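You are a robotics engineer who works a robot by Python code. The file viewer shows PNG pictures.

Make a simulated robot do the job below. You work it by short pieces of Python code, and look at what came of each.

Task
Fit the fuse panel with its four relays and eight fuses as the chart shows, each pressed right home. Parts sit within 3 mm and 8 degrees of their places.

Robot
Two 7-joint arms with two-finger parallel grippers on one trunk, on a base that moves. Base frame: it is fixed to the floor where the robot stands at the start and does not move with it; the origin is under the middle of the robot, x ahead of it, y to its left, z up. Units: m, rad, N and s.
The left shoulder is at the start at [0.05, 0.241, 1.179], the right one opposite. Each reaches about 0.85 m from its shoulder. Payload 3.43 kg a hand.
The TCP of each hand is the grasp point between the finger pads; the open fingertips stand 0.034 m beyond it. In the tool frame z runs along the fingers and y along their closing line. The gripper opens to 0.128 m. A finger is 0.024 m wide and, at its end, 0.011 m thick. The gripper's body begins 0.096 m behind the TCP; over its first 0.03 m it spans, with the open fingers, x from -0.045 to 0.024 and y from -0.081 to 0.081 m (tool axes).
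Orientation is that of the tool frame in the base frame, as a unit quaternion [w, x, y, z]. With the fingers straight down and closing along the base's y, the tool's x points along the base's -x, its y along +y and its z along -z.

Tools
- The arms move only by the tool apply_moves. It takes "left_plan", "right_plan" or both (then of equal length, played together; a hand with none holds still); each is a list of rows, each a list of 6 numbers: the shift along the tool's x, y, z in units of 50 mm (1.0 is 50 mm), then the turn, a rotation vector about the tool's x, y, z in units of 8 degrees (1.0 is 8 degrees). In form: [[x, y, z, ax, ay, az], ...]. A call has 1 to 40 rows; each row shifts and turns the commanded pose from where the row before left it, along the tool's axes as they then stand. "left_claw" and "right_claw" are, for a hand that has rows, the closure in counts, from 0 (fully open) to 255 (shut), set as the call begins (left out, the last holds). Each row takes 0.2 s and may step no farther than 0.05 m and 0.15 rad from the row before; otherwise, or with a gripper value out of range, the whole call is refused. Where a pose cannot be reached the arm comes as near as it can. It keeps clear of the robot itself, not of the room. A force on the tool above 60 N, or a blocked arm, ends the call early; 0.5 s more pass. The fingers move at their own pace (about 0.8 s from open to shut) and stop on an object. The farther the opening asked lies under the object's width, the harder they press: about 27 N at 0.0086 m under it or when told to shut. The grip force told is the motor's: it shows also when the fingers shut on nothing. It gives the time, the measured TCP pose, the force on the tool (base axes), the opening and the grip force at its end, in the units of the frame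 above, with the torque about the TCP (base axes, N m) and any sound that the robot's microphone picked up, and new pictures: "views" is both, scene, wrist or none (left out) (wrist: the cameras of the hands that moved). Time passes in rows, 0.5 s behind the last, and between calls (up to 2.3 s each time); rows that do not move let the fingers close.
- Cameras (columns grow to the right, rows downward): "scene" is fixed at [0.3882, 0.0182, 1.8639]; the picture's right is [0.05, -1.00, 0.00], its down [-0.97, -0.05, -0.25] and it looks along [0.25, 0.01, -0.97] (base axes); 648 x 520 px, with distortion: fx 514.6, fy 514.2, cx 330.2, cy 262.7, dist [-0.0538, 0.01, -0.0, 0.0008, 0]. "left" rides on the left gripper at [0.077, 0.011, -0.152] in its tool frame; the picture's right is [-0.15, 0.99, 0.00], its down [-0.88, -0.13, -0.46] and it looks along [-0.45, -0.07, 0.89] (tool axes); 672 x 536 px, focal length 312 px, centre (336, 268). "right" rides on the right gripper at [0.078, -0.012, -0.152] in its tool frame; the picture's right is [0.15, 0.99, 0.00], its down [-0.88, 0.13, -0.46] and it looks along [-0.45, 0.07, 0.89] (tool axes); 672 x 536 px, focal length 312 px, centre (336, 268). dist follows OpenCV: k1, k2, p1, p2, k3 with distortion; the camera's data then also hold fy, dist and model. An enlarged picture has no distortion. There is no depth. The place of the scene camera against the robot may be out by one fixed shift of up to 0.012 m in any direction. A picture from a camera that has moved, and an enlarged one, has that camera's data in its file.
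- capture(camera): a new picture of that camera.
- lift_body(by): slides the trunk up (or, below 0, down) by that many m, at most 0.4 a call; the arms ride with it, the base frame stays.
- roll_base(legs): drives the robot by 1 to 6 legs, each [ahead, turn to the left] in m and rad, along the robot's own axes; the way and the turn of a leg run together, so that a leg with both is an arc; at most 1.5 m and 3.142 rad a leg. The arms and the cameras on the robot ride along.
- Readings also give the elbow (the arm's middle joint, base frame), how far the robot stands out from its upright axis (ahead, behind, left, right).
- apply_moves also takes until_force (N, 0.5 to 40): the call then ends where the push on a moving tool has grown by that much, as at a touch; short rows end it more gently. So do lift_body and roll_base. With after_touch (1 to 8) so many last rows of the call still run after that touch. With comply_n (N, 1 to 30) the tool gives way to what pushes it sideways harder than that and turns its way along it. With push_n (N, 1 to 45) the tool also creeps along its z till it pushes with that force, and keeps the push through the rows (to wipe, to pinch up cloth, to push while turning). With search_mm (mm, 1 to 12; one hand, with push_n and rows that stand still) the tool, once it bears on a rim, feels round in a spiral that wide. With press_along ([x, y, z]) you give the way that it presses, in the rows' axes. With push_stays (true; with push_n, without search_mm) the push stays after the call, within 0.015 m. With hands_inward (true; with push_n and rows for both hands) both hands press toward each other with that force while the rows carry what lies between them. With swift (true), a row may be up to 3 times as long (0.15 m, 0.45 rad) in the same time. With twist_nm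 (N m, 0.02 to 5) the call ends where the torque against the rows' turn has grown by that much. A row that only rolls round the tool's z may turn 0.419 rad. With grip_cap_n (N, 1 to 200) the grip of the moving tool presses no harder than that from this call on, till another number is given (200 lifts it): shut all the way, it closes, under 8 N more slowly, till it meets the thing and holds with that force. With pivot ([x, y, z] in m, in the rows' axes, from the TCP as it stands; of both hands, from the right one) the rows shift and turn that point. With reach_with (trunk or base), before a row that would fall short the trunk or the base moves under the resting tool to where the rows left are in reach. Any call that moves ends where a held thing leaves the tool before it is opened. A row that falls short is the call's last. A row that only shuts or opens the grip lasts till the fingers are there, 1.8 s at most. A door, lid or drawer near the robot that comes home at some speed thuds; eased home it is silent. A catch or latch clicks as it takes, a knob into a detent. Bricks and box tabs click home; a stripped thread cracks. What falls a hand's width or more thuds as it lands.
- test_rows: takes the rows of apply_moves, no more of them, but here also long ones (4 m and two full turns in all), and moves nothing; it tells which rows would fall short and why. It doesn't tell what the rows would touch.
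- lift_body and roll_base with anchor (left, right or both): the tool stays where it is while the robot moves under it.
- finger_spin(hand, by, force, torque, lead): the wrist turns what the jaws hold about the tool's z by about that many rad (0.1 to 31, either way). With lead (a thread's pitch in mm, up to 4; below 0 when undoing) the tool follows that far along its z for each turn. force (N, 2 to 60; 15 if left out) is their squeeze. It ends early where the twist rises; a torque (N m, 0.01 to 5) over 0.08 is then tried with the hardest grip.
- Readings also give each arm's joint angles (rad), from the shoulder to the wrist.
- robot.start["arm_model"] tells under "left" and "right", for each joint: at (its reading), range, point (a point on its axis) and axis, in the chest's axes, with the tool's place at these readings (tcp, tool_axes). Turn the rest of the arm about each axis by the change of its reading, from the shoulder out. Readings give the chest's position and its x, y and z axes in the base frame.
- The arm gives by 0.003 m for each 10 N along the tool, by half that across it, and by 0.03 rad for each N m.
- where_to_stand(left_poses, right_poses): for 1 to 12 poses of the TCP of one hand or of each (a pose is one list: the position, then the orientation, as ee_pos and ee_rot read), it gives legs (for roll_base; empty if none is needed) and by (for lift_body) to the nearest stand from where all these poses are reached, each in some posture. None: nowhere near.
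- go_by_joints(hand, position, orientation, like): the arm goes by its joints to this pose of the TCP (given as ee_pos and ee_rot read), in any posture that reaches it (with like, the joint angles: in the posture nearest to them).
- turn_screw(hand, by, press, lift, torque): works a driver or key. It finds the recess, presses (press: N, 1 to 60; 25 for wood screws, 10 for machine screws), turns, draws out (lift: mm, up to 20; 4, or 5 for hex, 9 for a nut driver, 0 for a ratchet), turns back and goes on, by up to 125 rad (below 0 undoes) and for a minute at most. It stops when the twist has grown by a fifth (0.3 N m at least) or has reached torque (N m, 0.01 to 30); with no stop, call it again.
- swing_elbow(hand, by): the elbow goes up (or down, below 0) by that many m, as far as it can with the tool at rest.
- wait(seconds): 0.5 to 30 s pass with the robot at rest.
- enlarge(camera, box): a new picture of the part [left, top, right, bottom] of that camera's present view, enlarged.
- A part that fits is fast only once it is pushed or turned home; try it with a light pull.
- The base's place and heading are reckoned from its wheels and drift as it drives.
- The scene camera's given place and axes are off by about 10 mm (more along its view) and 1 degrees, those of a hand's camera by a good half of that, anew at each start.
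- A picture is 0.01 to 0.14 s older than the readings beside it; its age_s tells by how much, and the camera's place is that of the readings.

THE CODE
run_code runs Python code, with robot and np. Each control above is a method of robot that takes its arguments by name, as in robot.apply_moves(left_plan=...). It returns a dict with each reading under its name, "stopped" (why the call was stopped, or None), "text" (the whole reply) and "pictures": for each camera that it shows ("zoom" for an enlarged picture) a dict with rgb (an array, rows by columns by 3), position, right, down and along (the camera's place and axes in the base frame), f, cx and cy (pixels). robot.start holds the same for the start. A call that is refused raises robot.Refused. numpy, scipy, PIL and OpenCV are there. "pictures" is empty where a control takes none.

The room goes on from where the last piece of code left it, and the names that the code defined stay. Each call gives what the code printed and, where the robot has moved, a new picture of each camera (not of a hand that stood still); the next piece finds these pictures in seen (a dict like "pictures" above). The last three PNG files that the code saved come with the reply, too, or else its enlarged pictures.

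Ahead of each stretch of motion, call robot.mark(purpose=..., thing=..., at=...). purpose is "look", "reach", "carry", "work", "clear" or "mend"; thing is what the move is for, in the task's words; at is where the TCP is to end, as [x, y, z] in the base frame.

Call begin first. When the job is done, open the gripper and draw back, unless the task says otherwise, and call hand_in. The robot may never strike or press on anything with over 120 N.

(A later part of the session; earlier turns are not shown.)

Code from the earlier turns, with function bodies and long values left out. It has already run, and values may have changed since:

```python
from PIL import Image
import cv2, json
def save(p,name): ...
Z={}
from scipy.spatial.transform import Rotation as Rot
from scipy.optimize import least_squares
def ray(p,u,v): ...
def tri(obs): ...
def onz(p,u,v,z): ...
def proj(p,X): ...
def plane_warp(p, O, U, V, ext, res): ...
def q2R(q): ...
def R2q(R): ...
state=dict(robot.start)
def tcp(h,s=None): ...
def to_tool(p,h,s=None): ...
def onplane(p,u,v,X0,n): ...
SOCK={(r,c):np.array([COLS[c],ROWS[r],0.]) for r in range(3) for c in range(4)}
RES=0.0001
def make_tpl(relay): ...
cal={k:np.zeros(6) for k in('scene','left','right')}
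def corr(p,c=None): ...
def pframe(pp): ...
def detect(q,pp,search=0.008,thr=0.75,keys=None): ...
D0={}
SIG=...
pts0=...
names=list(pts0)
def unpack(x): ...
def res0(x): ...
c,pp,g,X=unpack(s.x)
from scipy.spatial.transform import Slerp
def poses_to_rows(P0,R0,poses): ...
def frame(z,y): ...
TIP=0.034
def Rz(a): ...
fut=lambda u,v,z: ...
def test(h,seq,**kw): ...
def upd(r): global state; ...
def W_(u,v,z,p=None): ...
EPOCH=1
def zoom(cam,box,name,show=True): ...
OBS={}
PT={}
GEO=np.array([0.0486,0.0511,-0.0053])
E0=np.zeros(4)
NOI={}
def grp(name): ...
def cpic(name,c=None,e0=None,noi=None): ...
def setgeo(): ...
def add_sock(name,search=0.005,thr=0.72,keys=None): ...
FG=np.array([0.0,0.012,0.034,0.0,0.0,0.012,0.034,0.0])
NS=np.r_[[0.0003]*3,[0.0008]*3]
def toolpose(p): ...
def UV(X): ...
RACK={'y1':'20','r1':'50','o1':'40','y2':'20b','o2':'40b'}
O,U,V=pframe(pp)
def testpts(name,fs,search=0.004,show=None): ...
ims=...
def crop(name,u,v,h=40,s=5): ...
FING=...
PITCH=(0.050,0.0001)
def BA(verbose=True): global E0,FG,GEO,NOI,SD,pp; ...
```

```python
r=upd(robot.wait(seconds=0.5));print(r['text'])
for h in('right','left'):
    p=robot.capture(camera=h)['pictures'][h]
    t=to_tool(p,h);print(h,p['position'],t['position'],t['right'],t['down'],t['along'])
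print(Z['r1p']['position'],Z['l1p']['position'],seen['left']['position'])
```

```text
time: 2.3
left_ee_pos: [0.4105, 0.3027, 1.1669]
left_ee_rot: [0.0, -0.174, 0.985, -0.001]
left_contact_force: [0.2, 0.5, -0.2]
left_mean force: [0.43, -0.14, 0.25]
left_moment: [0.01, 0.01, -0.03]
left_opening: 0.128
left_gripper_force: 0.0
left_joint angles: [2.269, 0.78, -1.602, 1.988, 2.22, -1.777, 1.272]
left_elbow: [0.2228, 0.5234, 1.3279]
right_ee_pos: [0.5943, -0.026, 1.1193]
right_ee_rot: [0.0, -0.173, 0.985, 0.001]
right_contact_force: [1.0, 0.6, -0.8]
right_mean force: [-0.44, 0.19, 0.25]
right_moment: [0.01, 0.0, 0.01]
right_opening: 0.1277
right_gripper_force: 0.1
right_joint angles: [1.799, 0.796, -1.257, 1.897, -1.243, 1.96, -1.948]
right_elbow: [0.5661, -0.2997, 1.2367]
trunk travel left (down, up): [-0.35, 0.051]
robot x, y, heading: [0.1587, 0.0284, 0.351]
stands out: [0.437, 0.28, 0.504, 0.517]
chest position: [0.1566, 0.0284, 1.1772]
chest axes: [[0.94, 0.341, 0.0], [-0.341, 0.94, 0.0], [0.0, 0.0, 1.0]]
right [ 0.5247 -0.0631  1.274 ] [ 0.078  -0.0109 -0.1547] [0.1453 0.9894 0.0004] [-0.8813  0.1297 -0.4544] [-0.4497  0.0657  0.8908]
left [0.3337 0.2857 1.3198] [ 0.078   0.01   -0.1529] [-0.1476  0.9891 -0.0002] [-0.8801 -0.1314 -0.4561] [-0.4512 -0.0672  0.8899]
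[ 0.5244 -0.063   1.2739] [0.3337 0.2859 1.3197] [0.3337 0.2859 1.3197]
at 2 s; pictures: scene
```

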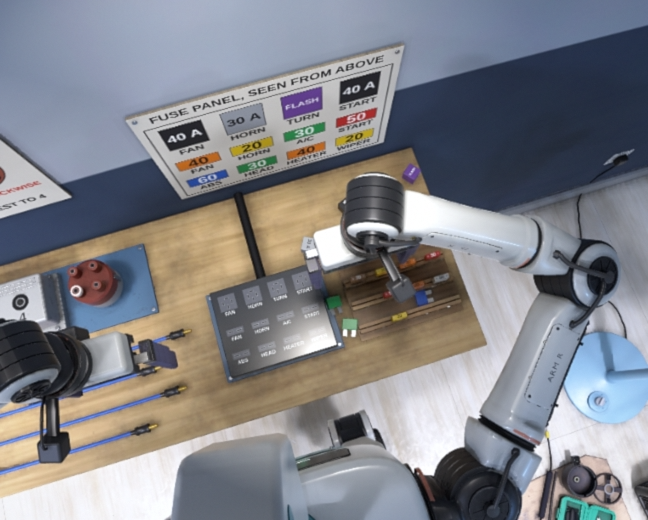

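```python
def mount(h):
    s=-1 if h=='right' else 1;az=np.radians(8.44)
    m=np.array([0.078*np.cos(az),s*0.078*np.sin(az),-0.1524]);al=-m/np.linalg.norm(m)
    ri=np.array([-s*np.sin(az),np.cos(az),0]);return m,np.stack([ri,np.cross(al,ri),al],1)
def toolpose(p):
    m,M=mount(p['cam']);R=np.stack([p['right'],p['down'],p['along']],1);u_,s_,vt=np.linalg.svd(R);R=u_@vt@M.T
    return p['position']-R@m,R
LOG=[]
def cur(h):
    p=robot.capture(camera=h)['pictures'][h];p['cam']=h;return toolpose(p)
def dense(wps,blend):
    n=len(wps);Ps=[np.array(w[0],float) for w in wps]
    sl=Slerp(np.arange(n),Rot.from_matrix([w[1] for w in wps]))
    pts=[];ts=[]
    fr=[(0,0)]*n
    for i in range(1,n-1):
        a=np.linalg.norm(Ps[i]-Ps[i-1]);b=np.linalg.norm(Ps[i+1]-Ps[i]);bl=blend[i-1] if np.ndim(blend) else blend
        fr[i]=(min(0.5,bl/max(a,1e-6)),min(0.5,bl/max(b,1e-6)))
    for i in range(n-1):
        for t in np.linspace(fr[i][1],1-fr[i+1][0],60,endpoint=(i==n-2)):
            pts.append(Ps[i]+(Ps[i+1]-Ps[i])*t);ts.append(i+t)
        if i<n-2:
            fa,fb=fr[i+1];A=Ps[i+1]+(Ps[i]-Ps[i+1])*fa;B=Ps[i+1]+(Ps[i+2]-Ps[i+1])*fb
            for t in np.linspace(0,1,40,endpoint=False):
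                pts.append((1-t)**2*A+2*t*(1-t)*Ps[i+1]+t*t*B);ts.append((1-t)**2*(i+1-fa)+2*t*(1-t)*(i+1)+t*t*(i+1+fb))
    return np.array(pts),np.array(ts),sl
def sample(wps,v=0.036,w=0.13,blend=0.03,N=None,need=False):
    pts,ts,sl=dense(wps,blend);Rs=sl(np.clip(ts,0,len(wps)-1))
    dp=np.linalg.norm(np.diff(pts,axis=0),axis=1)/v;dr=(Rs[:-1].inv()*Rs[1:]).magnitude()/w
    s=np.r_[0,np.cumsum((dp**4+dr**4)**0.25+1e-9)]
    n=int(np.ceil(s[-1]+1.6)) if s[-1]>0.5 else (2 if s[-1]>0.1 else 1)
    if need: return n
    N=N or n
    k=np.arange(N);sp=np.minimum(1,np.minimum((k+1)/2.0,(N-k)/3.0));sp=np.cumsum(sp)/sp.sum()*s[-1]
    P=np.stack([np.interp(sp,s,pts[:,i]) for i in range(3)],1);T=np.interp(sp,s,ts)
    return list(zip(P,sl(np.clip(T,0,len(wps)-1)).as_matrix()))
def claw(w): return int(round(np.clip(255*(1-w/0.128),0,255)))
def report(h,r,goal=None):
    P,R=cur(h);Pr,Rr=tcp(h);LOG.append((h,R.T@(Pr-P),Rot.from_matrix(R.T@Rr).as_rotvec()))
    s=f"{h} t={r['time']} stopped={r['stopped']} tip(uvz)={UV(P+R[:,2]*TIP)} open={r[h+'_opening']} grip={r[h+'_gripper_force']} F={r.get(h+'_mean force',r[h+'_contact_force'])} M={r[h+'_moment']} q={r[h+'_joint angles']}"
    if goal is not None: s+=f"\n   err(tool,mm)={(R.T@(P-goal[0])*1e3).round(2)} rot(deg)={np.degrees(Rot.from_matrix(goal[1].T@R).as_rotvec()).round(2)}"
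    extra=[k for k in r if not k.startswith(('left_','right_')) and k not in('stopped','text','time','pictures','trunk travel left (down, up)','robot x, y, heading','stands out','chest position','chest axes')]
    print(s,{k:r[k] for k in extra})
def go(h,wps,open=None,v=0.036,w=0.13,blend=0.03,pre=0,post=0,dry=False,start=None,**kw):
    P,R=start or cur(h)
    rows=[[0.]*6]*pre+poses_to_rows(P,R,sample([(P,R)]+list(wps),v,w,blend))+[[0.]*6]*post
    if dry: print(len(rows),robot.test_rows(**{h+'_plan':rows})['text']);return
    a={h+'_plan':rows}
    if open is not None: a[h+'_claw']=claw(open)
    r=upd(robot.apply_moves(**a,**kw));report(h,r,wps[-1]);return r
def Rp(yaw,tilt=0):
    O,U,V=pframe(pp);return Rz(np.radians(yaw))@frame([0,0,-1],-U)@Rot.from_rotvec([0,np.radians(tilt),0]).as_matrix()
def tipat(X,R): return (np.array(X)-R[:,2]*TIP,R)
BA(False)
print(cur('right'),cur('left'))
C=(PT['y1a']+PT['y1b'])/2
goal=tipat(C+[0,0,0.035],Rp(-90))
go('right',[goal],dry=True)
robot.mark(purpose='reach',thing='yellow 20 A fuse',at=[float(a) for a in tipat(C-[0,0,0.014],Rp(-90))[0]])
r=go('right',[goal],open=0.028)
```

```text
cost 16.9 n 283 pp [0.535  0.1257 0.9014 0.3514] 20.14 sd [0.0012 0.0005 0.0026 0.0012] geo [49.8841 53.8605 -4.0814] E0 [ 0.0008  0.0009  0.0009 -0.0056]
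right [ 0.0009  0.0022  0.0072  0.0042 -0.0066 -0.0058] [0.0003 0.0008 0.003  0.0013 0.0011 0.001 ]
left [-0.0011  0.0027 -0.0036  0.0001  0.0092  0.0041] [0.0003 0.0008 0.003  0.0013 0.0013 0.0011]
FG [0.0002 0.0121 0.0341 0.0025 0.0001 0.0122 0.0341 0.0024]
(array([ 0.5932, -0.026 ,  1.1215]), array([[-0.9406, -0.3394, -0.0013],
       [-0.3394,  0.9406,  0.001 ],
       [ 0.0009,  0.0014, -1.    ]])) (array([0.4103, 0.3011, 1.1674]), array([[-0.9398, -0.3418,  0.0009],
       [-0.3418,  0.9398, -0.0017],
       [-0.0003, -0.0019, -1.    ]]))
14 every row is in reach
right t=5.5 stopped=None tip(uvz)=[ 0.2334 -0.0686  0.9387] open=0.0284 grip=0.2 F=[-0.5, 0.2, 0.2] M=[0.01, 0.04, 0.0] q=[1.733, 1.25, -1.62, 2.347, -1.463, 1.611, -0.476]
   err(tool,mm)=[0.12 1.26 0.84] rot(deg)=[-0.09 -0.11 -0.01] {"right joints allow a turn about the tool's z of": [3.491, -2.443]}
at 5 s; pictures: scene, right
```

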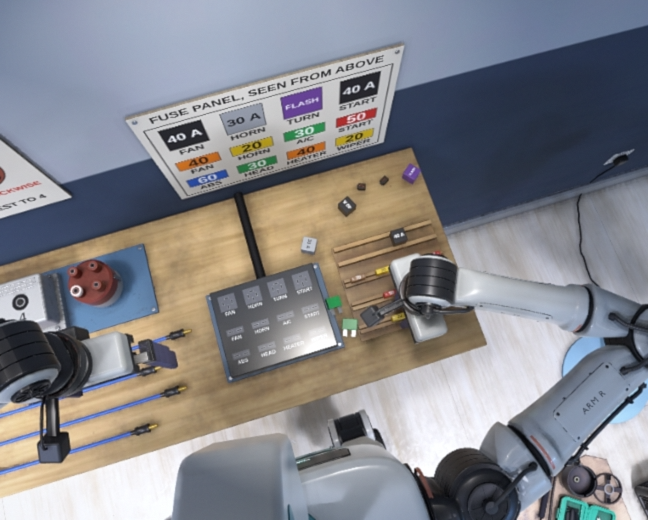

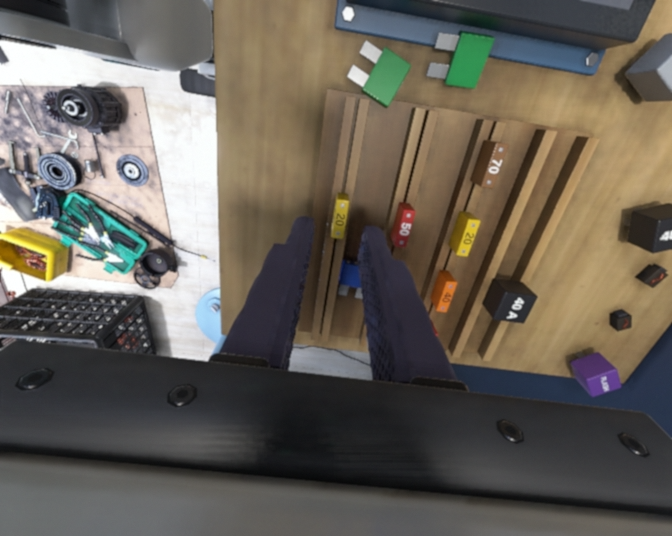

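```python
zoom('right',[285,180,395,268],'r2a')
zoom('right',[380,130,540,330],'r2b',False)
zoom('right',[325,0,505,130],'r2c')
ims=testpts('r2a',['y1'],0.006)+testpts('r2b',['r1','y2','o2'],0.006)
Image.fromarray(np.vstack(ims)).save('a.png')
```

```text
r2a [('y1', 0.94, array([-2.66,  3.15]), np.float64(20.86), np.float64(0.1))]
r2b [('r1', 0.97, array([-2.71,  2.88]), np.float64(20.87), np.float64(0.1)), ('y2', 0.97, array([-2.78,  2.62]), np.float64(20.84), np.float64(0.1)), ('o2', 0.97, array([-3.01,  2.69]), np.float64(20.86), np.float64(0.0))]
at 5 s; pictures: r2a.png, r2c.png, a.png
```

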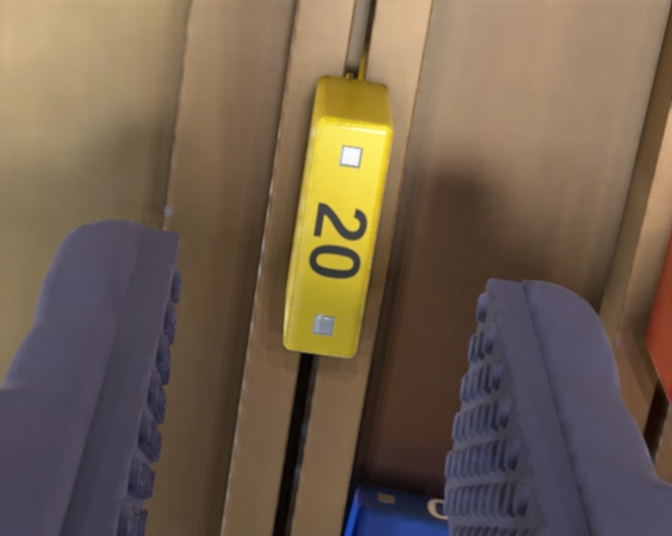

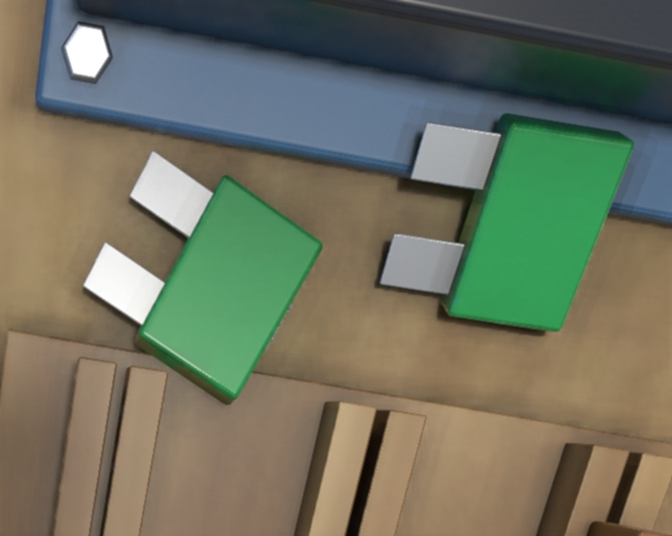

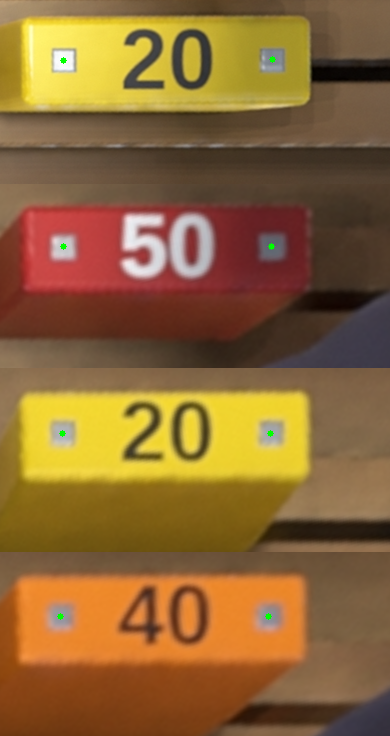

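```python
FING['r2a']=[(1,-1,179,234),(1,1,488,279)]
OBS['r2c']={'bolt3':(np.array([87.,52]),1.5),'rc2':(np.array([9.,331]),1.5)}
OBS.setdefault('r1g',{})['bolt3']=(np.array([445.,53]),1.5)
BA()
for k,n in NOI.items(): print(k,n[:3]*1e3,n[3:]*1e3)
print(LOG)
for n in ['y1a','y1b']: print(n,UV(PT[n]))
P,R=cur('right');print(UV(P+R[:,2]*TIP))
```

```text
cost 25.4 n 315 pp [0.5378 0.1267 0.8968 0.3521] 20.18 sd [0.0004 0.0003 0.001  0.0011] geo [49.8816 53.9112 -4.0636] E0 [ 0.0009  0.0015  0.0005 -0.0056]
right [ 0.0007  0.0025  0.012   0.0036 -0.0064 -0.0061] [0.0002 0.0006 0.0009 0.0012 0.0011 0.001 ]
left [-0.0012  0.003   0.0014 -0.0003  0.0105  0.0037] [0.0003 0.0006 0.001  0.0012 0.0012 0.001 ]
FG [-0.0006  0.0118  0.0339  0.001  -0.0007  0.0119  0.0339  0.0008]
{'z6': 0.18, 'z5': 0.08, 'z7': 0.07, 'z10': 0.05, 'z2': 0.15, 'z4': 0.2, 'z1': 0.46, 'z9': 2.53, 'r1p': 0.09, 'l1p': 0.08, 'r1g': 0.28, 'r1r': 0.09, 'l1r': 0.07, 'r2a': 0.13, 'r2b': 0.13, 'r2c': 0.69, 'Ff3': 1.01, 'Ff4': 1.77, 'Ff5': 3.02, 'Ff6': 0.98, 'Fr2a': 1.06}
noise max {'left0': 0.18, 'left1': 0.09, 'right2': 0.19, 'right3': 0.31, 'right4': 0.53}
('left', np.float64(0.2536), np.float64(0.1819), np.float64(1.3184)) [0.1765 0.154  0.134 ] [-0.6189  0.5386  0.0381]
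('left', np.float64(0.3337), np.float64(0.2859), np.float64(1.3197)) [ 0.0949 -0.02   -0.0419] [ 0.3739  0.0025 -0.3366]
('right', np.float64(0.315), np.float64(-0.2112), np.float64(1.2728)) [-0.1006 -0.1663 -0.1937] [ 0.5956  0.1117 -0.4101]
('right', np.float64(0.5132), np.float64(-0.0483), np.float64(1.1249)) [-0.2437  0.0178 -0.3137] [-0.1234 -0.1178  0.1061]
('right', np.float64(0.5244), np.float64(-0.063), np.float64(1.2739)) [-0.2197  0.0454  0.5296] [-0.2078 -0.8433 -0.2687]
[('right', array([-0.0018,  0.0001, -0.001 ]), array([0.0004, 0.0003, 0.0007]))]
y1a [ 0.2231 -0.0699  0.8997]
y1b [ 0.2441 -0.0699  0.8996]
[ 0.2333 -0.0717  0.9387]
at 5 s; pictures: none, as the robot has not moved
```

```python
def grip(h,c=255,n=2,**kw):
    r=upd(robot.apply_moves(**{h+'_plan':[[0.]*6]*n,h+'_claw':c},**kw));report(h,r);return r
C=(PT['y1a']+PT['y1b'])/2
g=tipat(C-[0,0,0.0145],Rp(-90))
P,R=cur('right')
r=go('right',[tipat(C+[0,0,0.015],Rp(-90)),g],v=0.02,blend=0.01)
zoom('right',[285,180,395,268],'r3a')
```

```text
right t=6.8 stopped=None tip(uvz)=[ 0.2342 -0.07    0.8861] open=0.0284 grip=0.0 F=[0.4, 0.4, 0.3] M=[-0.01, 0.03, 0.03] q=[1.604, 1.248, -1.691, 2.344, -1.628, 1.499, -0.478]
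   err(tool,mm)=[-0.57 -0.16 -0.93] rot(deg)=[-0.09 -0.14 -0.04] {"right joints allow a turn about the tool's z of": [3.491, -2.443]}
at 7 s; pictures: scene, right, r3a.png
```

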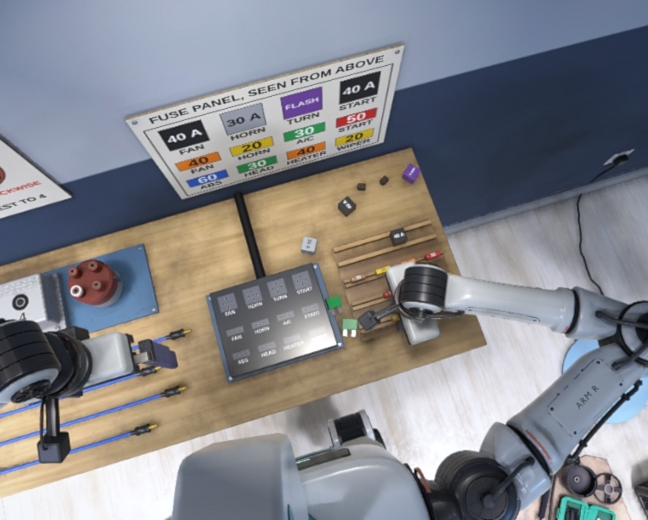

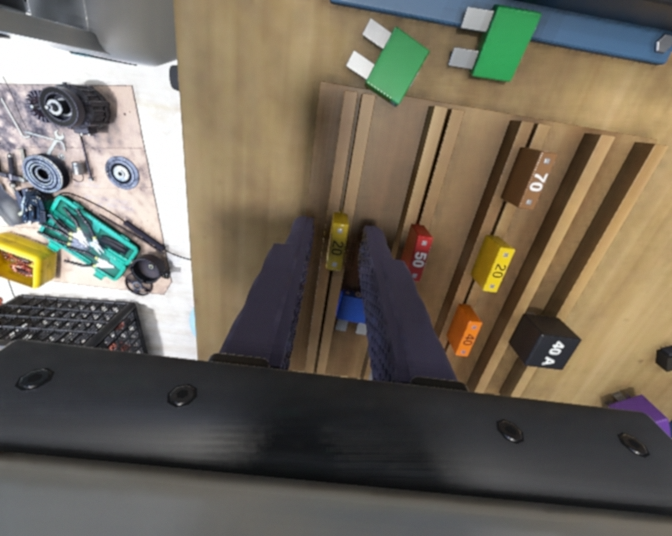

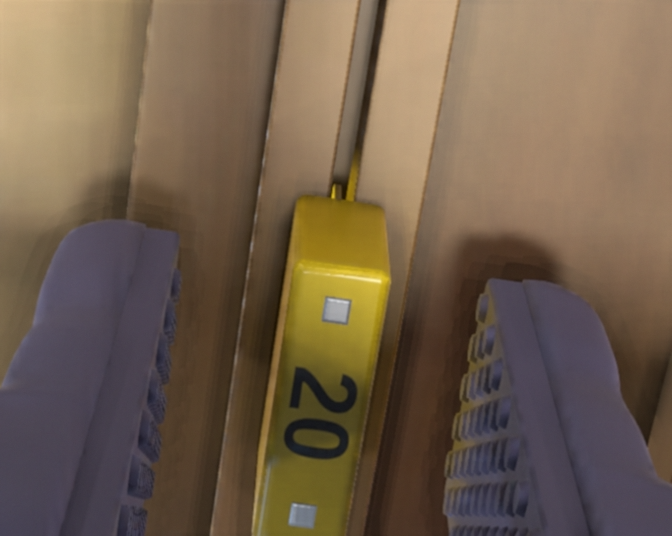

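```python
zoom('right',[390,200,540,370],'r3b',False)
testpts('r3a',['y1'],0.002);testpts('r3b',['r1','y2','o2'],0.004)
zoom('right',[340,0,550,120],'r3c',False)
r=grip('right')
zoom('right',[285,195,395,283],'r4a')
def inhand_pts(name,C,a,b,search=0.003):
    # test points on a fuse head: C centre, a long axis, b thin axis
    q=cpic(name);hu,hv=0.0135,0.0032
    im,us,vs=plane_warp(q,C,a,b,(-hu-search,hu+search-1e-9,-hv-search+1e-9,hv+search),RES)
    f=im.astype(np.float32);sat=(f.max(2)-f.min(2))/(f.max(2)+1)
    uu,vv=np.meshgrid(np.arange(-hu,hu-1e-9,RES)+RES/2,np.arange(hv,-hv+1e-9,-RES)-RES/2)
    t=np.ones(uu.shape,np.float32);t[(abs(abs(uu)-0.0105)<0.0012)&(abs(vv)<0.0012)]=0
    m=np.nan_to_num(cv2.matchTemplate(sat,cv2.GaussianBlur(t,(0,0),2),cv2.TM_CCOEFF_NORMED,mask=((abs(uu)>0.007)&(abs(vv)<0.0022)).astype(np.float32)))
    i,j=np.unravel_index(m.argmax(),m.shape);du,dv=j*RES-search,search-i*RES
    uu,vv=np.meshgrid(us,vs);ds=[]
    for s_ in(-1,1):
        cu,cv=du+s_*0.0105,dv
        for it in range(3):
            w=(abs(uu-cu)<0.0022)&(abs(vv-cv)<0.002);hi,lo=np.percentile(sat[w],90),np.percentile(sat[w],5)
            ww=w*np.clip(((hi-sat)/(hi-lo)-0.3)/0.4,0,1);cu,cv=(ww*uu).sum()/ww.sum(),(ww*vv).sum()/ww.sum()
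        ds.append((cu,cv))
    ds=np.array(ds);print(name,'score',round(float(m[i,j]),2),'shift',(ds.mean(0)*1e3).round(2),'len',round(np.linalg.norm(ds[1]-ds[0])*1e3,2),'ang',np.degrees(np.arctan2(*(ds[1]-ds[0])[::-1])).round(2))
    return C+ds.mean(0)[0]*a+ds.mean(0)[1]*b
BA()
O,U,V=pframe(pp);C=(PT['y1a']+PT['y1b'])/2
Cn=inhand_pts('r4a',C,U,V);P,R=cur('right');print('head in tool',R.T@(Cn-P))
```

```text
r3a [('y1', 0.76, array([0.67, 0.06]), np.float64(21.15), np.float64(0.3))]
r3b [('r1', 0.7, array([ 0.85, -0.41]), np.float64(21.59), np.float64(-2.3)), ('y2', 0.96, array([0.49, 0.06]), np.float64(20.99), np.float64(0.1)), ('o2', 0.96, array([0.62, 0.16]), np.float64(21.01), np.float64(0.1))]
right t=7.8 stopped=None tip(uvz)=[ 0.2341 -0.07    0.886 ] open=0.0081 grip=26.9 F=[0.19, 0.16, 0.03] M=[0.0, 0.02, 0.01] q=[1.604, 1.248, -1.691, 2.344, -1.628, 1.499, -0.478] {"right joints allow a turn about the tool's z of": [3.491, -2.443]}
cost 49.5 n 337 pp [0.5377 0.1266 0.8969 0.3525] 20.19 sd [0.0003 0.0002 0.001  0.0011] geo [49.8854 53.9124 -4.0622] E0 [ 0.001   0.0013  0.0005 -0.0053]
right [ 0.0007  0.0024  0.0119  0.0036 -0.0063 -0.0062] [0.0002 0.0006 0.0009 0.0012 0.001  0.001 ]
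left [-0.0012  0.003   0.0013 -0.0002  0.0105  0.0035] [0.0003 0.0006 0.001  0.0012 0.0012 0.001 ]
FG [-0.0005  0.0118  0.0339  0.001  -0.0005  0.0119  0.0339  0.0009]
{'z6': 0.18, 'z5': 0.08, 'z7': 0.07, 'z10': 0.06, 'z2': 0.2, 'z4': 0.21, 'z1': 0.41, 'z9': 2.55, 'r1p': 0.09, 'l1p': 0.07, 'r1g': 0.27, 'r1r': 0.16, 'l1r': 0.19, 'r2a': 0.26, 'r2b': 0.19, 'r2c': 0.71, 'r3a': 0.35, 'r3b': 1.43, 'Ff3': 1.09, 'Ff4': 1.81, 'Ff5': 3.08, 'Ff6': 1.04, 'Fr2a': 1.15}
noise max {'left0': 0.18, 'left1': 0.07, 'right2': 0.18, 'right3': 0.29, 'right4': 0.27, 'right5': 0.51}
r4a score 0.96 shift [ 0.28 -0.18] len 21.02 ang -0.06
head in tool [ 0.0001 -0.0001  0.0202]
at 8 s; pictures: scene, right, r4a.png
```

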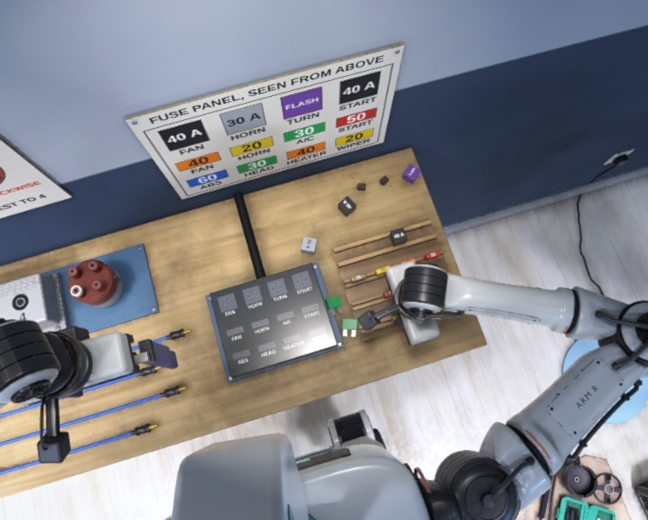

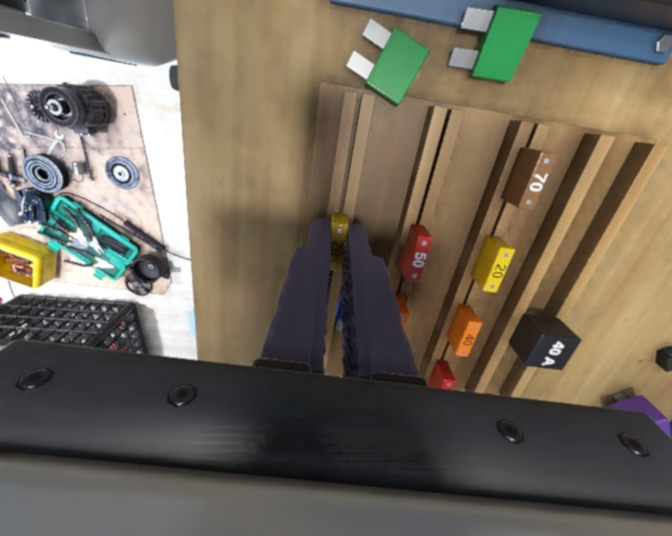

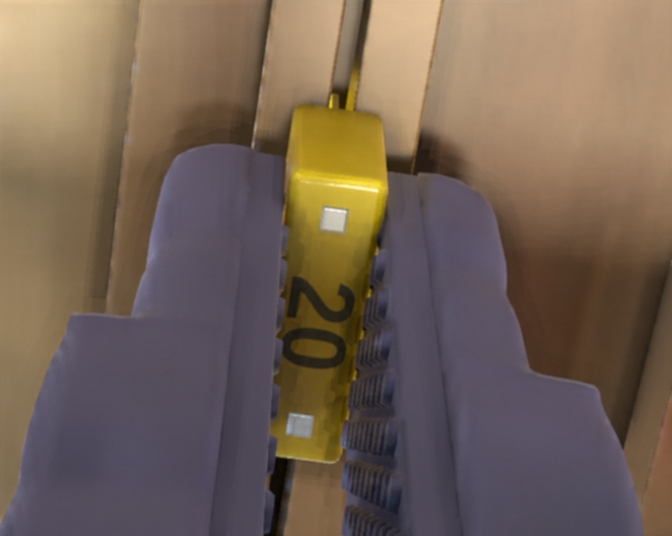

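```python
OBS['r3b'].pop('r1a');OBS['r3b'].pop('r1b')
def SW(k,p=None):
    O,U,V=pframe(pp if p is None else p);return O+SOCK[k][0]*U+SOCK[k][1]*V
BODY,BLADE=0.0216,0.0127
head=R.T@(Cn-P)
def hover_pose(k,head,Rg,h):
    # pose with the head of the held part h above the panel
    return (SW(k)+[0,0,h]-Rg@head,Rg)
Rg=Rp(-90)
robot.mark(purpose='carry',thing='yellow 20 A fuse to WIPER',at=[float(a) for a in hover_pose((2,3),head,Rg,BODY)[0]])
hv=hover_pose((2,3),head,Rg,BODY+BLADE+0.008)
top=hv[0][2]+0.022
r=go('right',[(np.r_[P[:2],top],Rg),(np.r_[hv[0][:2],top],Rg),hv],blend=[0.025,0.02])
zoom('right',[285,170,395,258],'r5a')
zoom('right',[290,20,560,280],'r5b')
add_sock('r5b',0.004)
```

```text
right t=9.8 stopped=None tip(uvz)=[ 0.075  -0.0499  0.9263] open=0.0081 grip=27.0 F=[0.0, 0.6, -0.1] M=[0.01, 0.02, -0.01] q=[1.681, 0.649, -1.625, 2.173, -1.485, 1.529, -0.056]
   err(tool,mm)=[-0.17  0.13 -0.94] rot(deg)=[0.38 0.16 0.11] {"right joints allow a turn about the tool's z of": [2.967, -2.967]}
r5b [((0, 2), 0.79, np.float64(-0.3), np.float64(0.2)), ((0, 3), 0.79, np.float64(-0.3), np.float64(0.2)), ((1, 1), 0.87, np.float64(-0.4), np.float64(0.0)), ((1, 2), 0.82, np.float64(-0.5), np.float64(0.0)), ((1, 3), 0.83, np.float64(-0.4), np.float64(0.0))]
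at 10 s; pictures: scene, right, r5a.png, r5b.png
```

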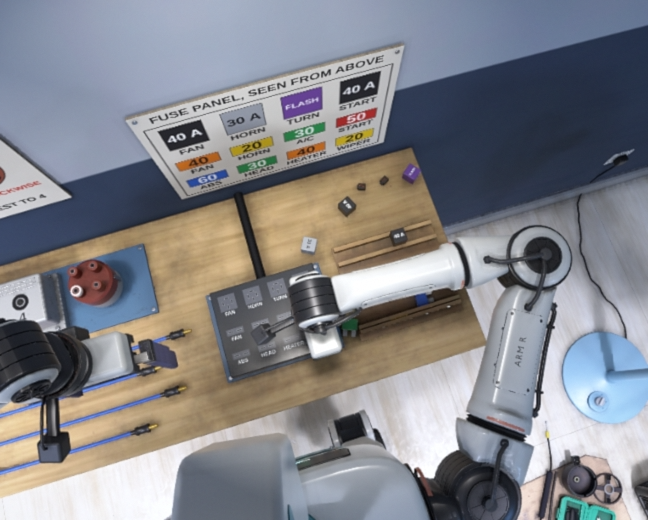

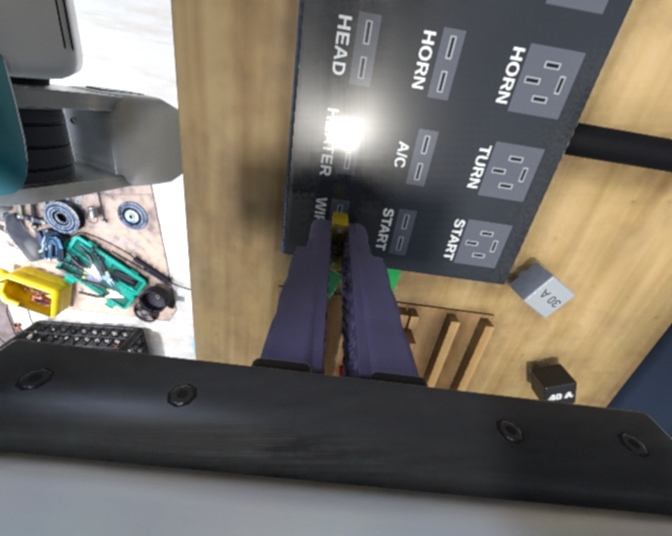

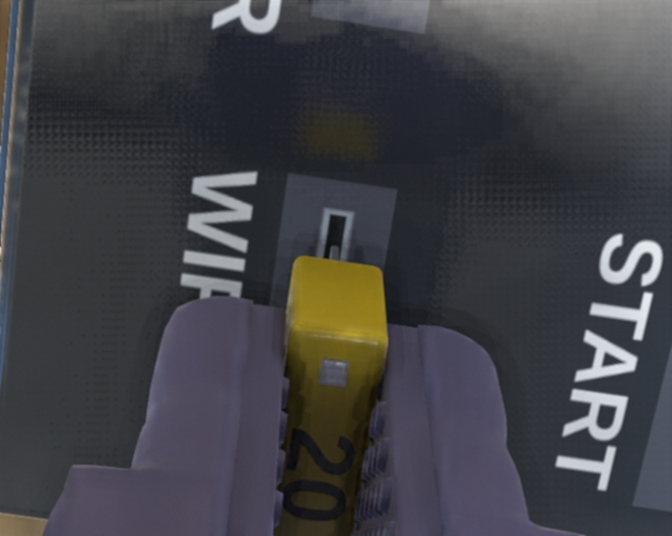

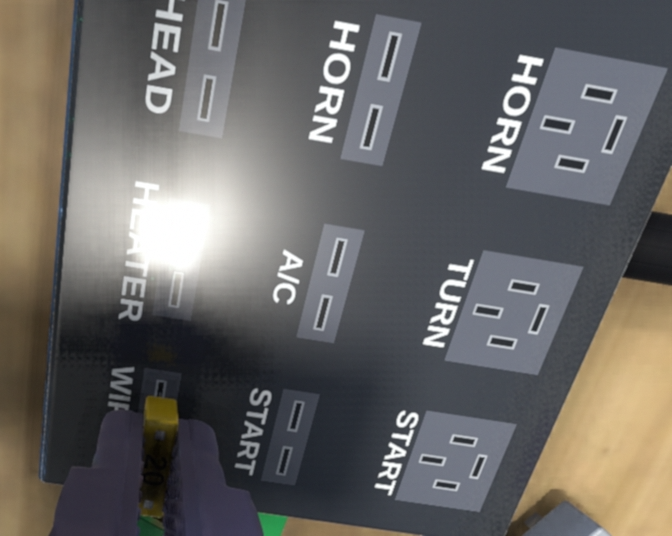

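```python
def make_tpl(relay):
    ss=4;res=RES/ss;k=50/48
    hu,hv=(0.018,0.0165) if relay else (0.018,0.0075)
    us=np.arange(-hu,hu-1e-9,res)+res/2; vs=np.arange(hv,-hv+1e-9,-res)-res/2
    uu,vv=np.meshgrid(us/k,vs/k); im=np.full(uu.shape,65.,np.float32)
    box=lambda cu,cv,a,b:(abs(uu-cu)<a/2)&(abs(vv-cv)<b/2)
    im[box(0,0,0.032,0.030 if relay else 0.0115)]=110
    sl=[(0,0.008,0.0073,0.002),(-0.008,0,0.002,0.0073),(0.008,0,0.002,0.0073),(0,-0.008,0.002,0.0073)] if relay else [(-0.0078,0,0.009,0.002),(0.0078,0,0.009,0.002)]
    for cu,cv,a,b in sl:
        im[box(cu,cv,a+0.0012,b+0.0012)]=200; im[box(cu,cv,a,b)]=25
    im=cv2.resize(im,(im.shape[1]//ss,im.shape[0]//ss),interpolation=cv2.INTER_AREA)
    return cv2.GaussianBlur(im,(0,0),2),hu,hv
TPL={0:make_tpl(True),1:make_tpl(False)};TPL[2]=TPL[1]
add_sock('r5b',0.004)
def local_off(names,thr=0.72,search=0.003):
    ds=[]
    for n in names:
        ds+=[(o[2],o[3]) for o in detect(corr(Z[n]),pp,search=search,thr=thr).values()]
    ds=np.array(ds);print('panel offset mm',(np.median(ds,0)*1e3).round(2),'spread',(ds.std(0)*1e3).round(2),len(ds))
    O,U,V=pframe(pp);m=np.median(ds,0);return m[0]*U+m[1]*V
off=local_off(['r5b'])
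P,R=cur('right')
Cn=inhand_pts('r5a',P+R@head,-R[:,0],R[:,1]);head=R.T@(Cn-P);print(head)
def descend(h,goalP,Rg,fast_to,step=0.002,**kw):
    # first rows take up the sideways error, then straight down
    P,R=cur(h);dz=P[2]-goalP[2];poses=[]
    z=P[2]-min(0.002,dz/3);poses.append((np.r_[goalP[:2],z],Rg))
    while z>goalP[2]+1e-6:
        z=max(goalP[2],z-(step*2 if z>fast_to else step));poses.append((np.r_[goalP[:2],z],Rg))
    r=upd(robot.apply_moves(**{h+'_plan':poses_to_rows(P,R,poses)},**kw));report(h,r);return r
g=hover_pose((2,3),head,Rg,BODY);gP=g[0]+off
robot.mark(purpose='work',thing='press the 20 A fuse home in WIPER',at=[float(a) for a in gP])
r=descend('right',gP-[0,0,0.002],Rg,fast_to=9,until_force=6)
P,R=cur('right');print('above home mm',(P-gP)*1e3);print(r['text'])
zoom('right',[285,170,395,258],'r6a')
```

```text
r5b [((0, 2), 0.92, np.float64(-0.3), np.float64(0.0)), ((0, 3), 0.9, np.float64(-0.3), np.float64(-0.0)), ((1, 1), 0.9, np.float64(-0.4), np.float64(0.0)), ((1, 2), 0.83, np.float64(-0.4), np.float64(0.0)), ((1, 3), 0.84, np.float64(-0.2), np.float64(0.0))]
panel offset mm [-0.32  0.02] spread [0.06 0.02] 5
code23:20: RuntimeWarning: divide by zero encountered in divide
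  ww=w*np.clip(((hi-sat)/(hi-lo)-0.3)/0.4,0,1);cu,cv=(ww*uu).sum()/ww.sum(),(ww*vv).sum()/ww.sum()
code23:20: RuntimeWarning: invalid value encountered in divide
  ww=w*np.clip(((hi-sat)/(hi-lo)-0.3)/0.4,0,1);cu,cv=(ww*uu).sum()/ww.sum(),(ww*vv).sum()/ww.sum()
Traceback (most recent call last):
  File "code25", line 23, in <module>
    Cn=inhand_pts('r5a',P+R@head,-R[:,0],R[:,1]);head=R.T@(Cn-P);print(head)
  File "code23", line 19, in inhand_pts
    w=(abs(uu-cu)<0.0022)&(abs(vv-cv)<0.002);hi,lo=np.percentile(sat[w],90),np.percentile(sat[w],5)
                                                   ~~~~~~~~~~~~~^^^^^^^^^^^
IndexError: index -1 is out of bounds for axis 0 with size 0
at 10 s; pictures: none, as the robot has not moved
```

```python
zoom('right',[285,195,395,283],'r5c',False)
P,R=cur('right')
Cn=inhand_pts('r5c',P+R@head,-R[:,0],R[:,1]);h2=R.T@(Cn-P);print(head,h2)
assert np.linalg.norm(h2-head)<0.001
head=h2
def descend(h,goalP,Rg,step=0.002,**kw):
    P,R=cur(h);dz=P[2]-goalP[2];poses=[]
    z=P[2]-min(0.002,dz/3);poses.append((np.r_[goalP[:2],z],Rg))
    while z>goalP[2]+1e-6:
        z=max(goalP[2],z-step);poses.append((np.r_[goalP[:2],z],Rg))
    r=upd(robot.apply_moves(**{h+'_plan':poses_to_rows(P,R,poses)},**kw));report(h,r);return r
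g=hover_pose((2,3),head,Rg,BODY);gP=g[0]+off
robot.mark(purpose='work',thing='press the 20 A fuse home in WIPER',at=[float(a) for a in gP])
r=descend('right',gP-[0,0,0.002],Rg,step=0.0025,until_force=6)
P,R=cur('right');print('above home mm',(P-gP)*1e3);print(r['text'])
zoom('right',[285,195,395,283],'r6a')
```

```text
r5c score 0.82 shift [-0.12 -0.04] len 20.65 ang -0.42
[ 0.0001 -0.0001  0.0202] [ 0.0002 -0.0002  0.0202]
right t=12.1 stopped=stopped in row 9 (right hand): the force on the tool changed by as much as was asked; the commanded pose now lies on the row's line, as far along as the tool got tip(uvz)=[ 0.0739 -0.0509  0.9093] open=0.0081 grip=27.5 F=[-0.1, 0.3, -0.3] M=[0.0, -0.03, 0.05] q=[1.651, 0.644, -1.651, 2.18, -1.539, 1.508, -0.042] {"right joints allow a turn about the tool's z of": [2.967, -2.967], 'stopped in row 9 (right hand)': "the force on the tool changed by as much as was asked; the commanded pose now lies on the row's line, as far along as the tool got"}
above home mm [-1.3443  0.4314  4.5892]
time: 12.1
left_ee_pos: [0.4105, 0.3028, 1.1669]
left_ee_rot: [0.0, -0.174, 0.985, -0.001]
left_contact_force: [-0.5, 0.3, 0.0]
left_moment: [-0.01, 0.0, -0.01]
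left_opening: 0.128
left_gripper_force: 0.1
left_joint angles: [2.269, 0.78, -1.6, 1.986, 2.222, -1.778, 1.272]
left_elbow: [0.2223, 0.5238, 1.3271]
right_ee_pos: [0.5167, 0.0384, 0.9441]
right_ee_rot: [0.001, 0.572, 0.82, 0.001]
right_contact_force: [-0.1, 0.3, -0.3]
right_moment: [0.0, -0.03, 0.05]
right_opening: 0.0081
right_gripper_force: 27.5
right_joint angles: [1.651, 0.644, -1.651, 2.18, -1.539, 1.508, -0.042]
right_elbow: [0.5887, -0.2539, 1.1972]
right joints allow a turn about the tool's z of: [2.967, -2.967]
trunk travel left (down, up): [-0.35, 0.051]
robot x, y, heading: [0.1587, 0.0284, 0.351]
stands out: [0.406, 0.28, 0.504, 0.471]
chest position: [0.1579, 0.0295, 1.1777]
chest axes: [[0.94, 0.3411, 0.0], [-0.3411, 0.94, 0.0], [0.0, 0.0, 1.0]]
stopped in row 9 (right hand): the force on the tool changed by as much as was asked; the commanded pose now lies on the row's line, as far along as the tool got
at 12 s; pictures: scene, right, r6a.png
```

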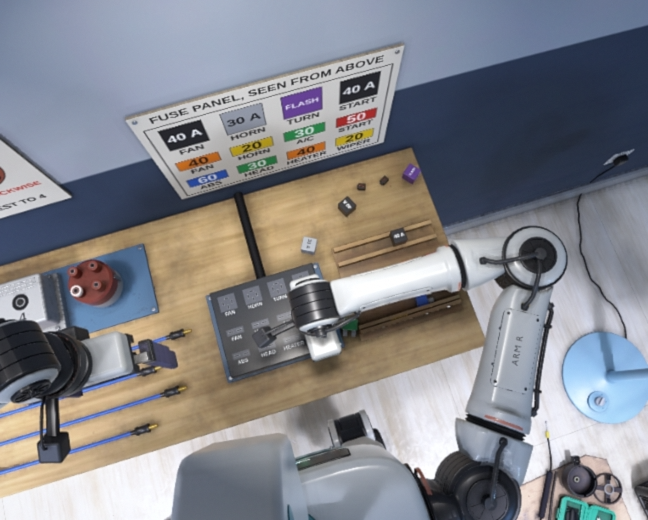

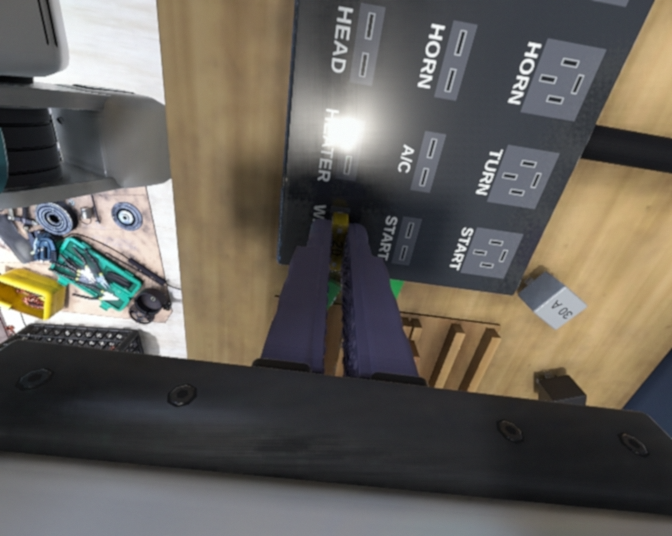

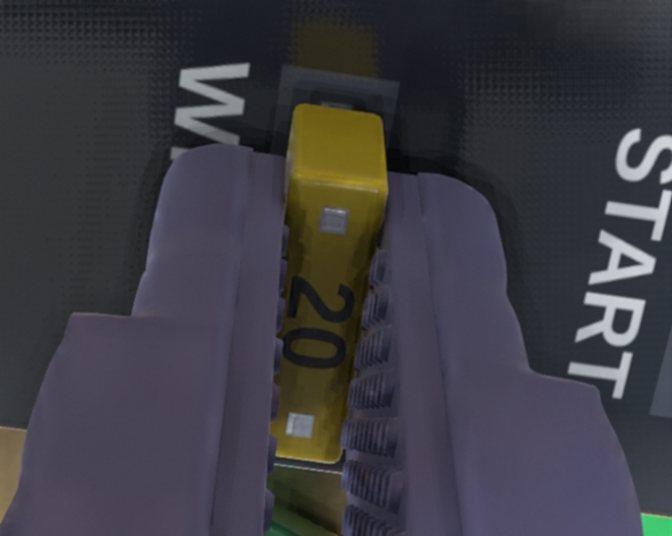

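```python
def pnp(names,thr=0.72,search=0.003,verbose=True):
    # camera-relative panel pose: returns shift (3) of the panel as seen from this picture
    ob=[]
    for n in names:
        q=corr(Z[n]);ob+=[(q,k,o[0]) for k,o in detect(q,pp,search=search,thr=thr).items()]
    def f(x): return np.r_[np.concatenate([proj(q,SW(k)+x)[0]-uv for q,k,uv in ob])/0.3,x/0.002]
    s=least_squares(f,np.zeros(3),x_scale=0.001,loss='soft_l1');O,U,V=pframe(pp)
    if verbose: print('panel shift uvz mm',(np.array([s.x@U,s.x@V,s.x[2]])*1e3).round(2),'n',len(ob),'rms',round(float(np.sqrt((s.fun[:-3]**2).mean())*0.3),2))
    return s.x
zoom('right',[330,20,600,290],'r6b',False)
print(pnp(['r5b']),pnp(['r6b']))
rows=[[0,0,0.002/0.05,0,0,0]]*8
r=upd(robot.apply_moves(right_plan=rows,until_force=30));report('right',r)
zoom('right',[330,20,600,290],'r7b',False);o=pnp(['r7b'])
P,R=cur('right');print('above home mm',(P-o-g[0])*1e3)
zoom('right',[285,195,395,283],'r7a');Cn=inhand_pts('r7a',P+R@head,-R[:,0],R[:,1])
```

```text
panel shift uvz mm [-0.35 -0.05  0.19] n 5 rms 0.12
panel shift uvz mm [-1.02 -1.   -0.89] n 5 rms 0.14
[-0.0002  0.0003  0.0002] [-0.0013  0.0006 -0.0009]
right t=13.9 stopped=None tip(uvz)=[ 0.075  -0.0496  0.9034] open=0.0081 grip=27.5 F=[-1.4, -2.3, 20.7] M=[-0.11, 0.07, 0.0] q=[1.637, 0.646, -1.658, 2.182, -1.562, 1.499, -0.042] {"right joints allow a turn about the tool's z of": [2.967, -2.967], 'heard': 'snap'}
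panel shift uvz mm [ 0.11  0.26 -0.71] n 5 rms 0.09
above home mm [-0.4062  0.0075 -0.5481]
r7a score 0.89 shift [0.14 0.04] len 20.94 ang -0.13
at 14 s; pictures: scene, right, r7a.png
```

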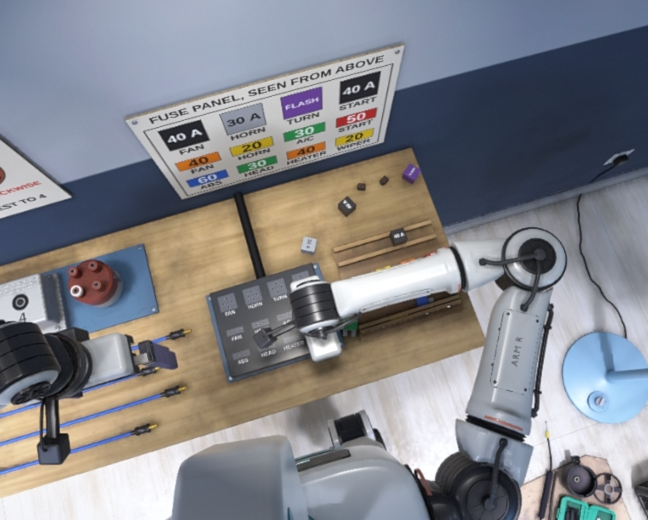

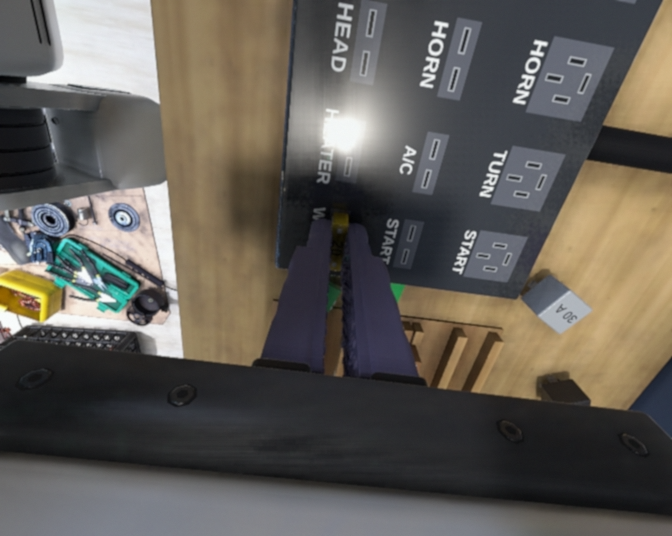

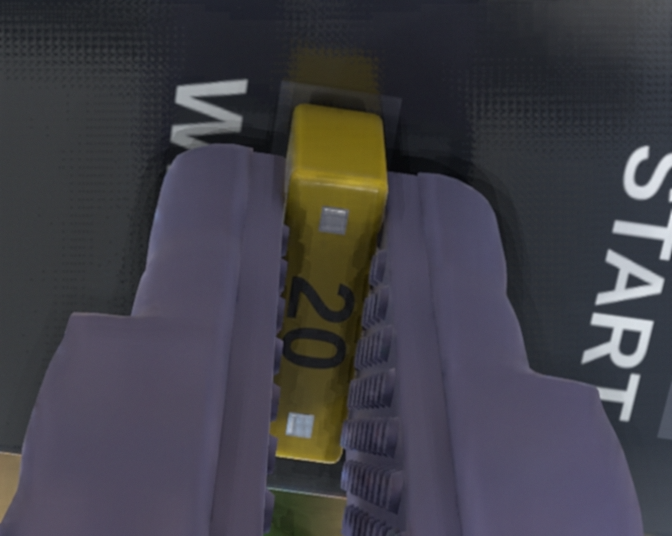

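```python
robot.mark(purpose='work',thing='light pull on the 20 A fuse in WIPER',at=[float(a) for a in gP])
rows=[[0,0,-0.003/0.05,0,0,0]]*3+[[0,0,-0.001/0.05,0,0,0]]+[[0.]*6]*2
r=upd(robot.apply_moves(right_plan=rows));report('right',r)
zoom('right',[330,20,600,290],'r8b',False);o=pnp(['r8b'])
P,R=cur('right');print('above home mm',(P-o-g[0])*1e3)
```

```text
right t=15.2 stopped=None tip(uvz)=[ 0.0744 -0.0511  0.9043] open=0.0081 grip=26.8 F=[1.71, 0.69, -2.59] M=[0.03, -0.07, -0.02] q=[1.637, 0.644, -1.656, 2.183, -1.559, 1.503, -0.037] {"right joints allow a turn about the tool's z of": [2.967, -2.967]}
panel shift uvz mm [-0.6  -1.26 -0.02] n 5 rms 0.27
above home mm [-0.1949 -0.0034 -0.371 ]
at 15 s; pictures: scene, 108_zoom.png
```

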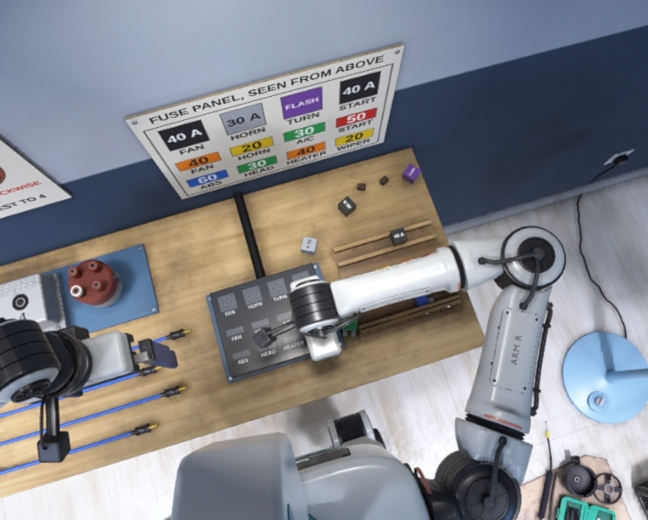

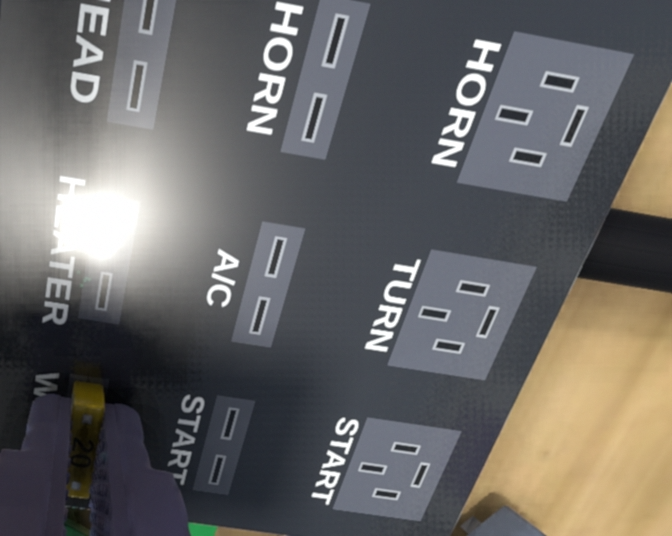

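```python
NS=np.r_[[0.0006]*3,[0.0012]*3]
for n in('r6b','r7b','r8b'): add_sock(n,0.003)
BA(False)
def fc(n): return (PT[n+'a']+PT[n+'b'])/2
def L3(x): return [float(a) for a in x]
def release(h,w,thing):
    P,R=cur(h);robot.mark(purpose='clear',thing=thing,at=L3(P-R[:,2]*0.03))
    return grip(h,claw(w),1)
def reach_over(h,X,Rg,hz,zc,open=None,**kw):
    # rise straight, cross at tip height zc, sink to hz above X
    P,R=cur(h);tip=P+R[:,2]*TIP
    w=[tipat(np.r_[tip[:2],zc],R),tipat(np.r_[X[:2],zc],Rg),tipat(X+[0,0,hz],Rg)]
    if zc-X[2]-hz<0.004: w=w[:2]
    return go(h,w,open=open,blend=0.02,**kw)
def zoomat(cam,X,name,w=110,show=True):
    p=robot.capture(camera=cam)['pictures'][cam];p['cam']=cam;p['epoch']=EPOCH
    u,v=proj(corr(p),X)[0];H,Wd=p['rgb'].shape[:2];h=w*H/Wd
    l=np.clip(u-w/2,0,Wd-w);t=np.clip(v-h/2,0,H-h)
    return zoom(cam,[round(l),round(t),round(l+w),round(t+h)],name,show)
release('right',0.028,'20 A fuse in WIPER')
C=fc('r1');Rg=Rp(-90)
robot.mark(purpose='reach',thing='red 50 A fuse',at=L3(tipat(C-[0,0,0.0145],Rg)[0]))
r=reach_over('right',C,Rg,0.018,0.945)
zoomat('right',C,'h1');O,U,V=pframe(pp);Cs=inhand_pts('h1',C,U,V)
```

```text
r6b [((0, 1), 0.92, np.float64(-0.9), np.float64(-1.5)), ((0, 2), 0.9, np.float64(-1.1), np.float64(-1.6)), ((0, 3), 0.88, np.float64(-1.3), np.float64(-1.6)), ((1, 2), 0.84, np.float64(-1.1), np.float64(-1.2)), ((1, 3), 0.84, np.float64(-1.3), np.float64(-1.2))]
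r7b [((0, 1), 0.92, np.float64(0.2), np.float64(-0.2)), ((0, 2), 0.91, np.float64(0.0), np.float64(-0.2)), ((0, 3), 0.89, np.float64(-0.1), np.float64(-0.2)), ((1, 2), 0.85, np.float64(0.0), np.float64(0.1)), ((1, 3), 0.84, np.float64(-0.1), np.float64(0.1))]
r8b [((0, 1), 0.92, np.float64(-0.7), np.float64(-1.4)), ((0, 2), 0.92, np.float64(-0.6), np.float64(-1.3)), ((0, 3), 0.89, np.float64(-0.6), np.float64(-1.2)), ((1, 2), 0.85, np.float64(-0.5), np.float64(-1.2)), ((1, 3), 0.84, np.float64(-0.5), np.float64(-1.1))]
cost 29.2 n 397 pp [0.5374 0.1267 0.8965 0.3521] 20.17 sd [0.0004 0.0004 0.001  0.0012] geo [49.9215 53.9224 -4.0357] E0 [ 0.0007  0.0014  0.0004 -0.0049]
right [ 0.0006  0.0025  0.012   0.0041 -0.006  -0.0054] [0.0002 0.0006 0.0009 0.001  0.0011 0.0011]
left [-0.001   0.003   0.0013  0.0004  0.0093  0.004 ] [0.0004 0.0006 0.001  0.0014 0.0014 0.0012]
FG [-0.0005  0.0118  0.0339  0.0009 -0.0005  0.0119  0.0339  0.0008]
right t=16.4 stopped=None tip(uvz)=[ 0.0746 -0.0509  0.9044] open=0.0278 grip=0.0 F=[0.34, -0.21, -0.36] M=[-0.03, 0.02, -0.03] q=[1.637, 0.644, -1.656, 2.18, -1.557, 1.503, -0.042] {"right joints allow a turn about the tool's z of": [2.967, -2.967]}
right t=18.4 stopped=None tip(uvz)=[ 0.2342 -0.0229  0.919 ] open=0.0278 grip=0.0 F=[-0.5, 0.2, 0.2] M=[0.0, -0.01, 0.01] q=[1.648, 1.155, -1.628, 2.169, -1.541, 1.562, -0.564]
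   err(tool,mm)=[-0.61 -1.01 -1.48] rot(deg)=[-0.18  0.06 -0.06] {"right joints allow a turn about the tool's z of": [3.491, -2.443]}
h1 score 0.97 shift [-0.04 -0.5 ] len 21.08 ang 0.11
at 18 s; pictures: scene, right, h1.png
```

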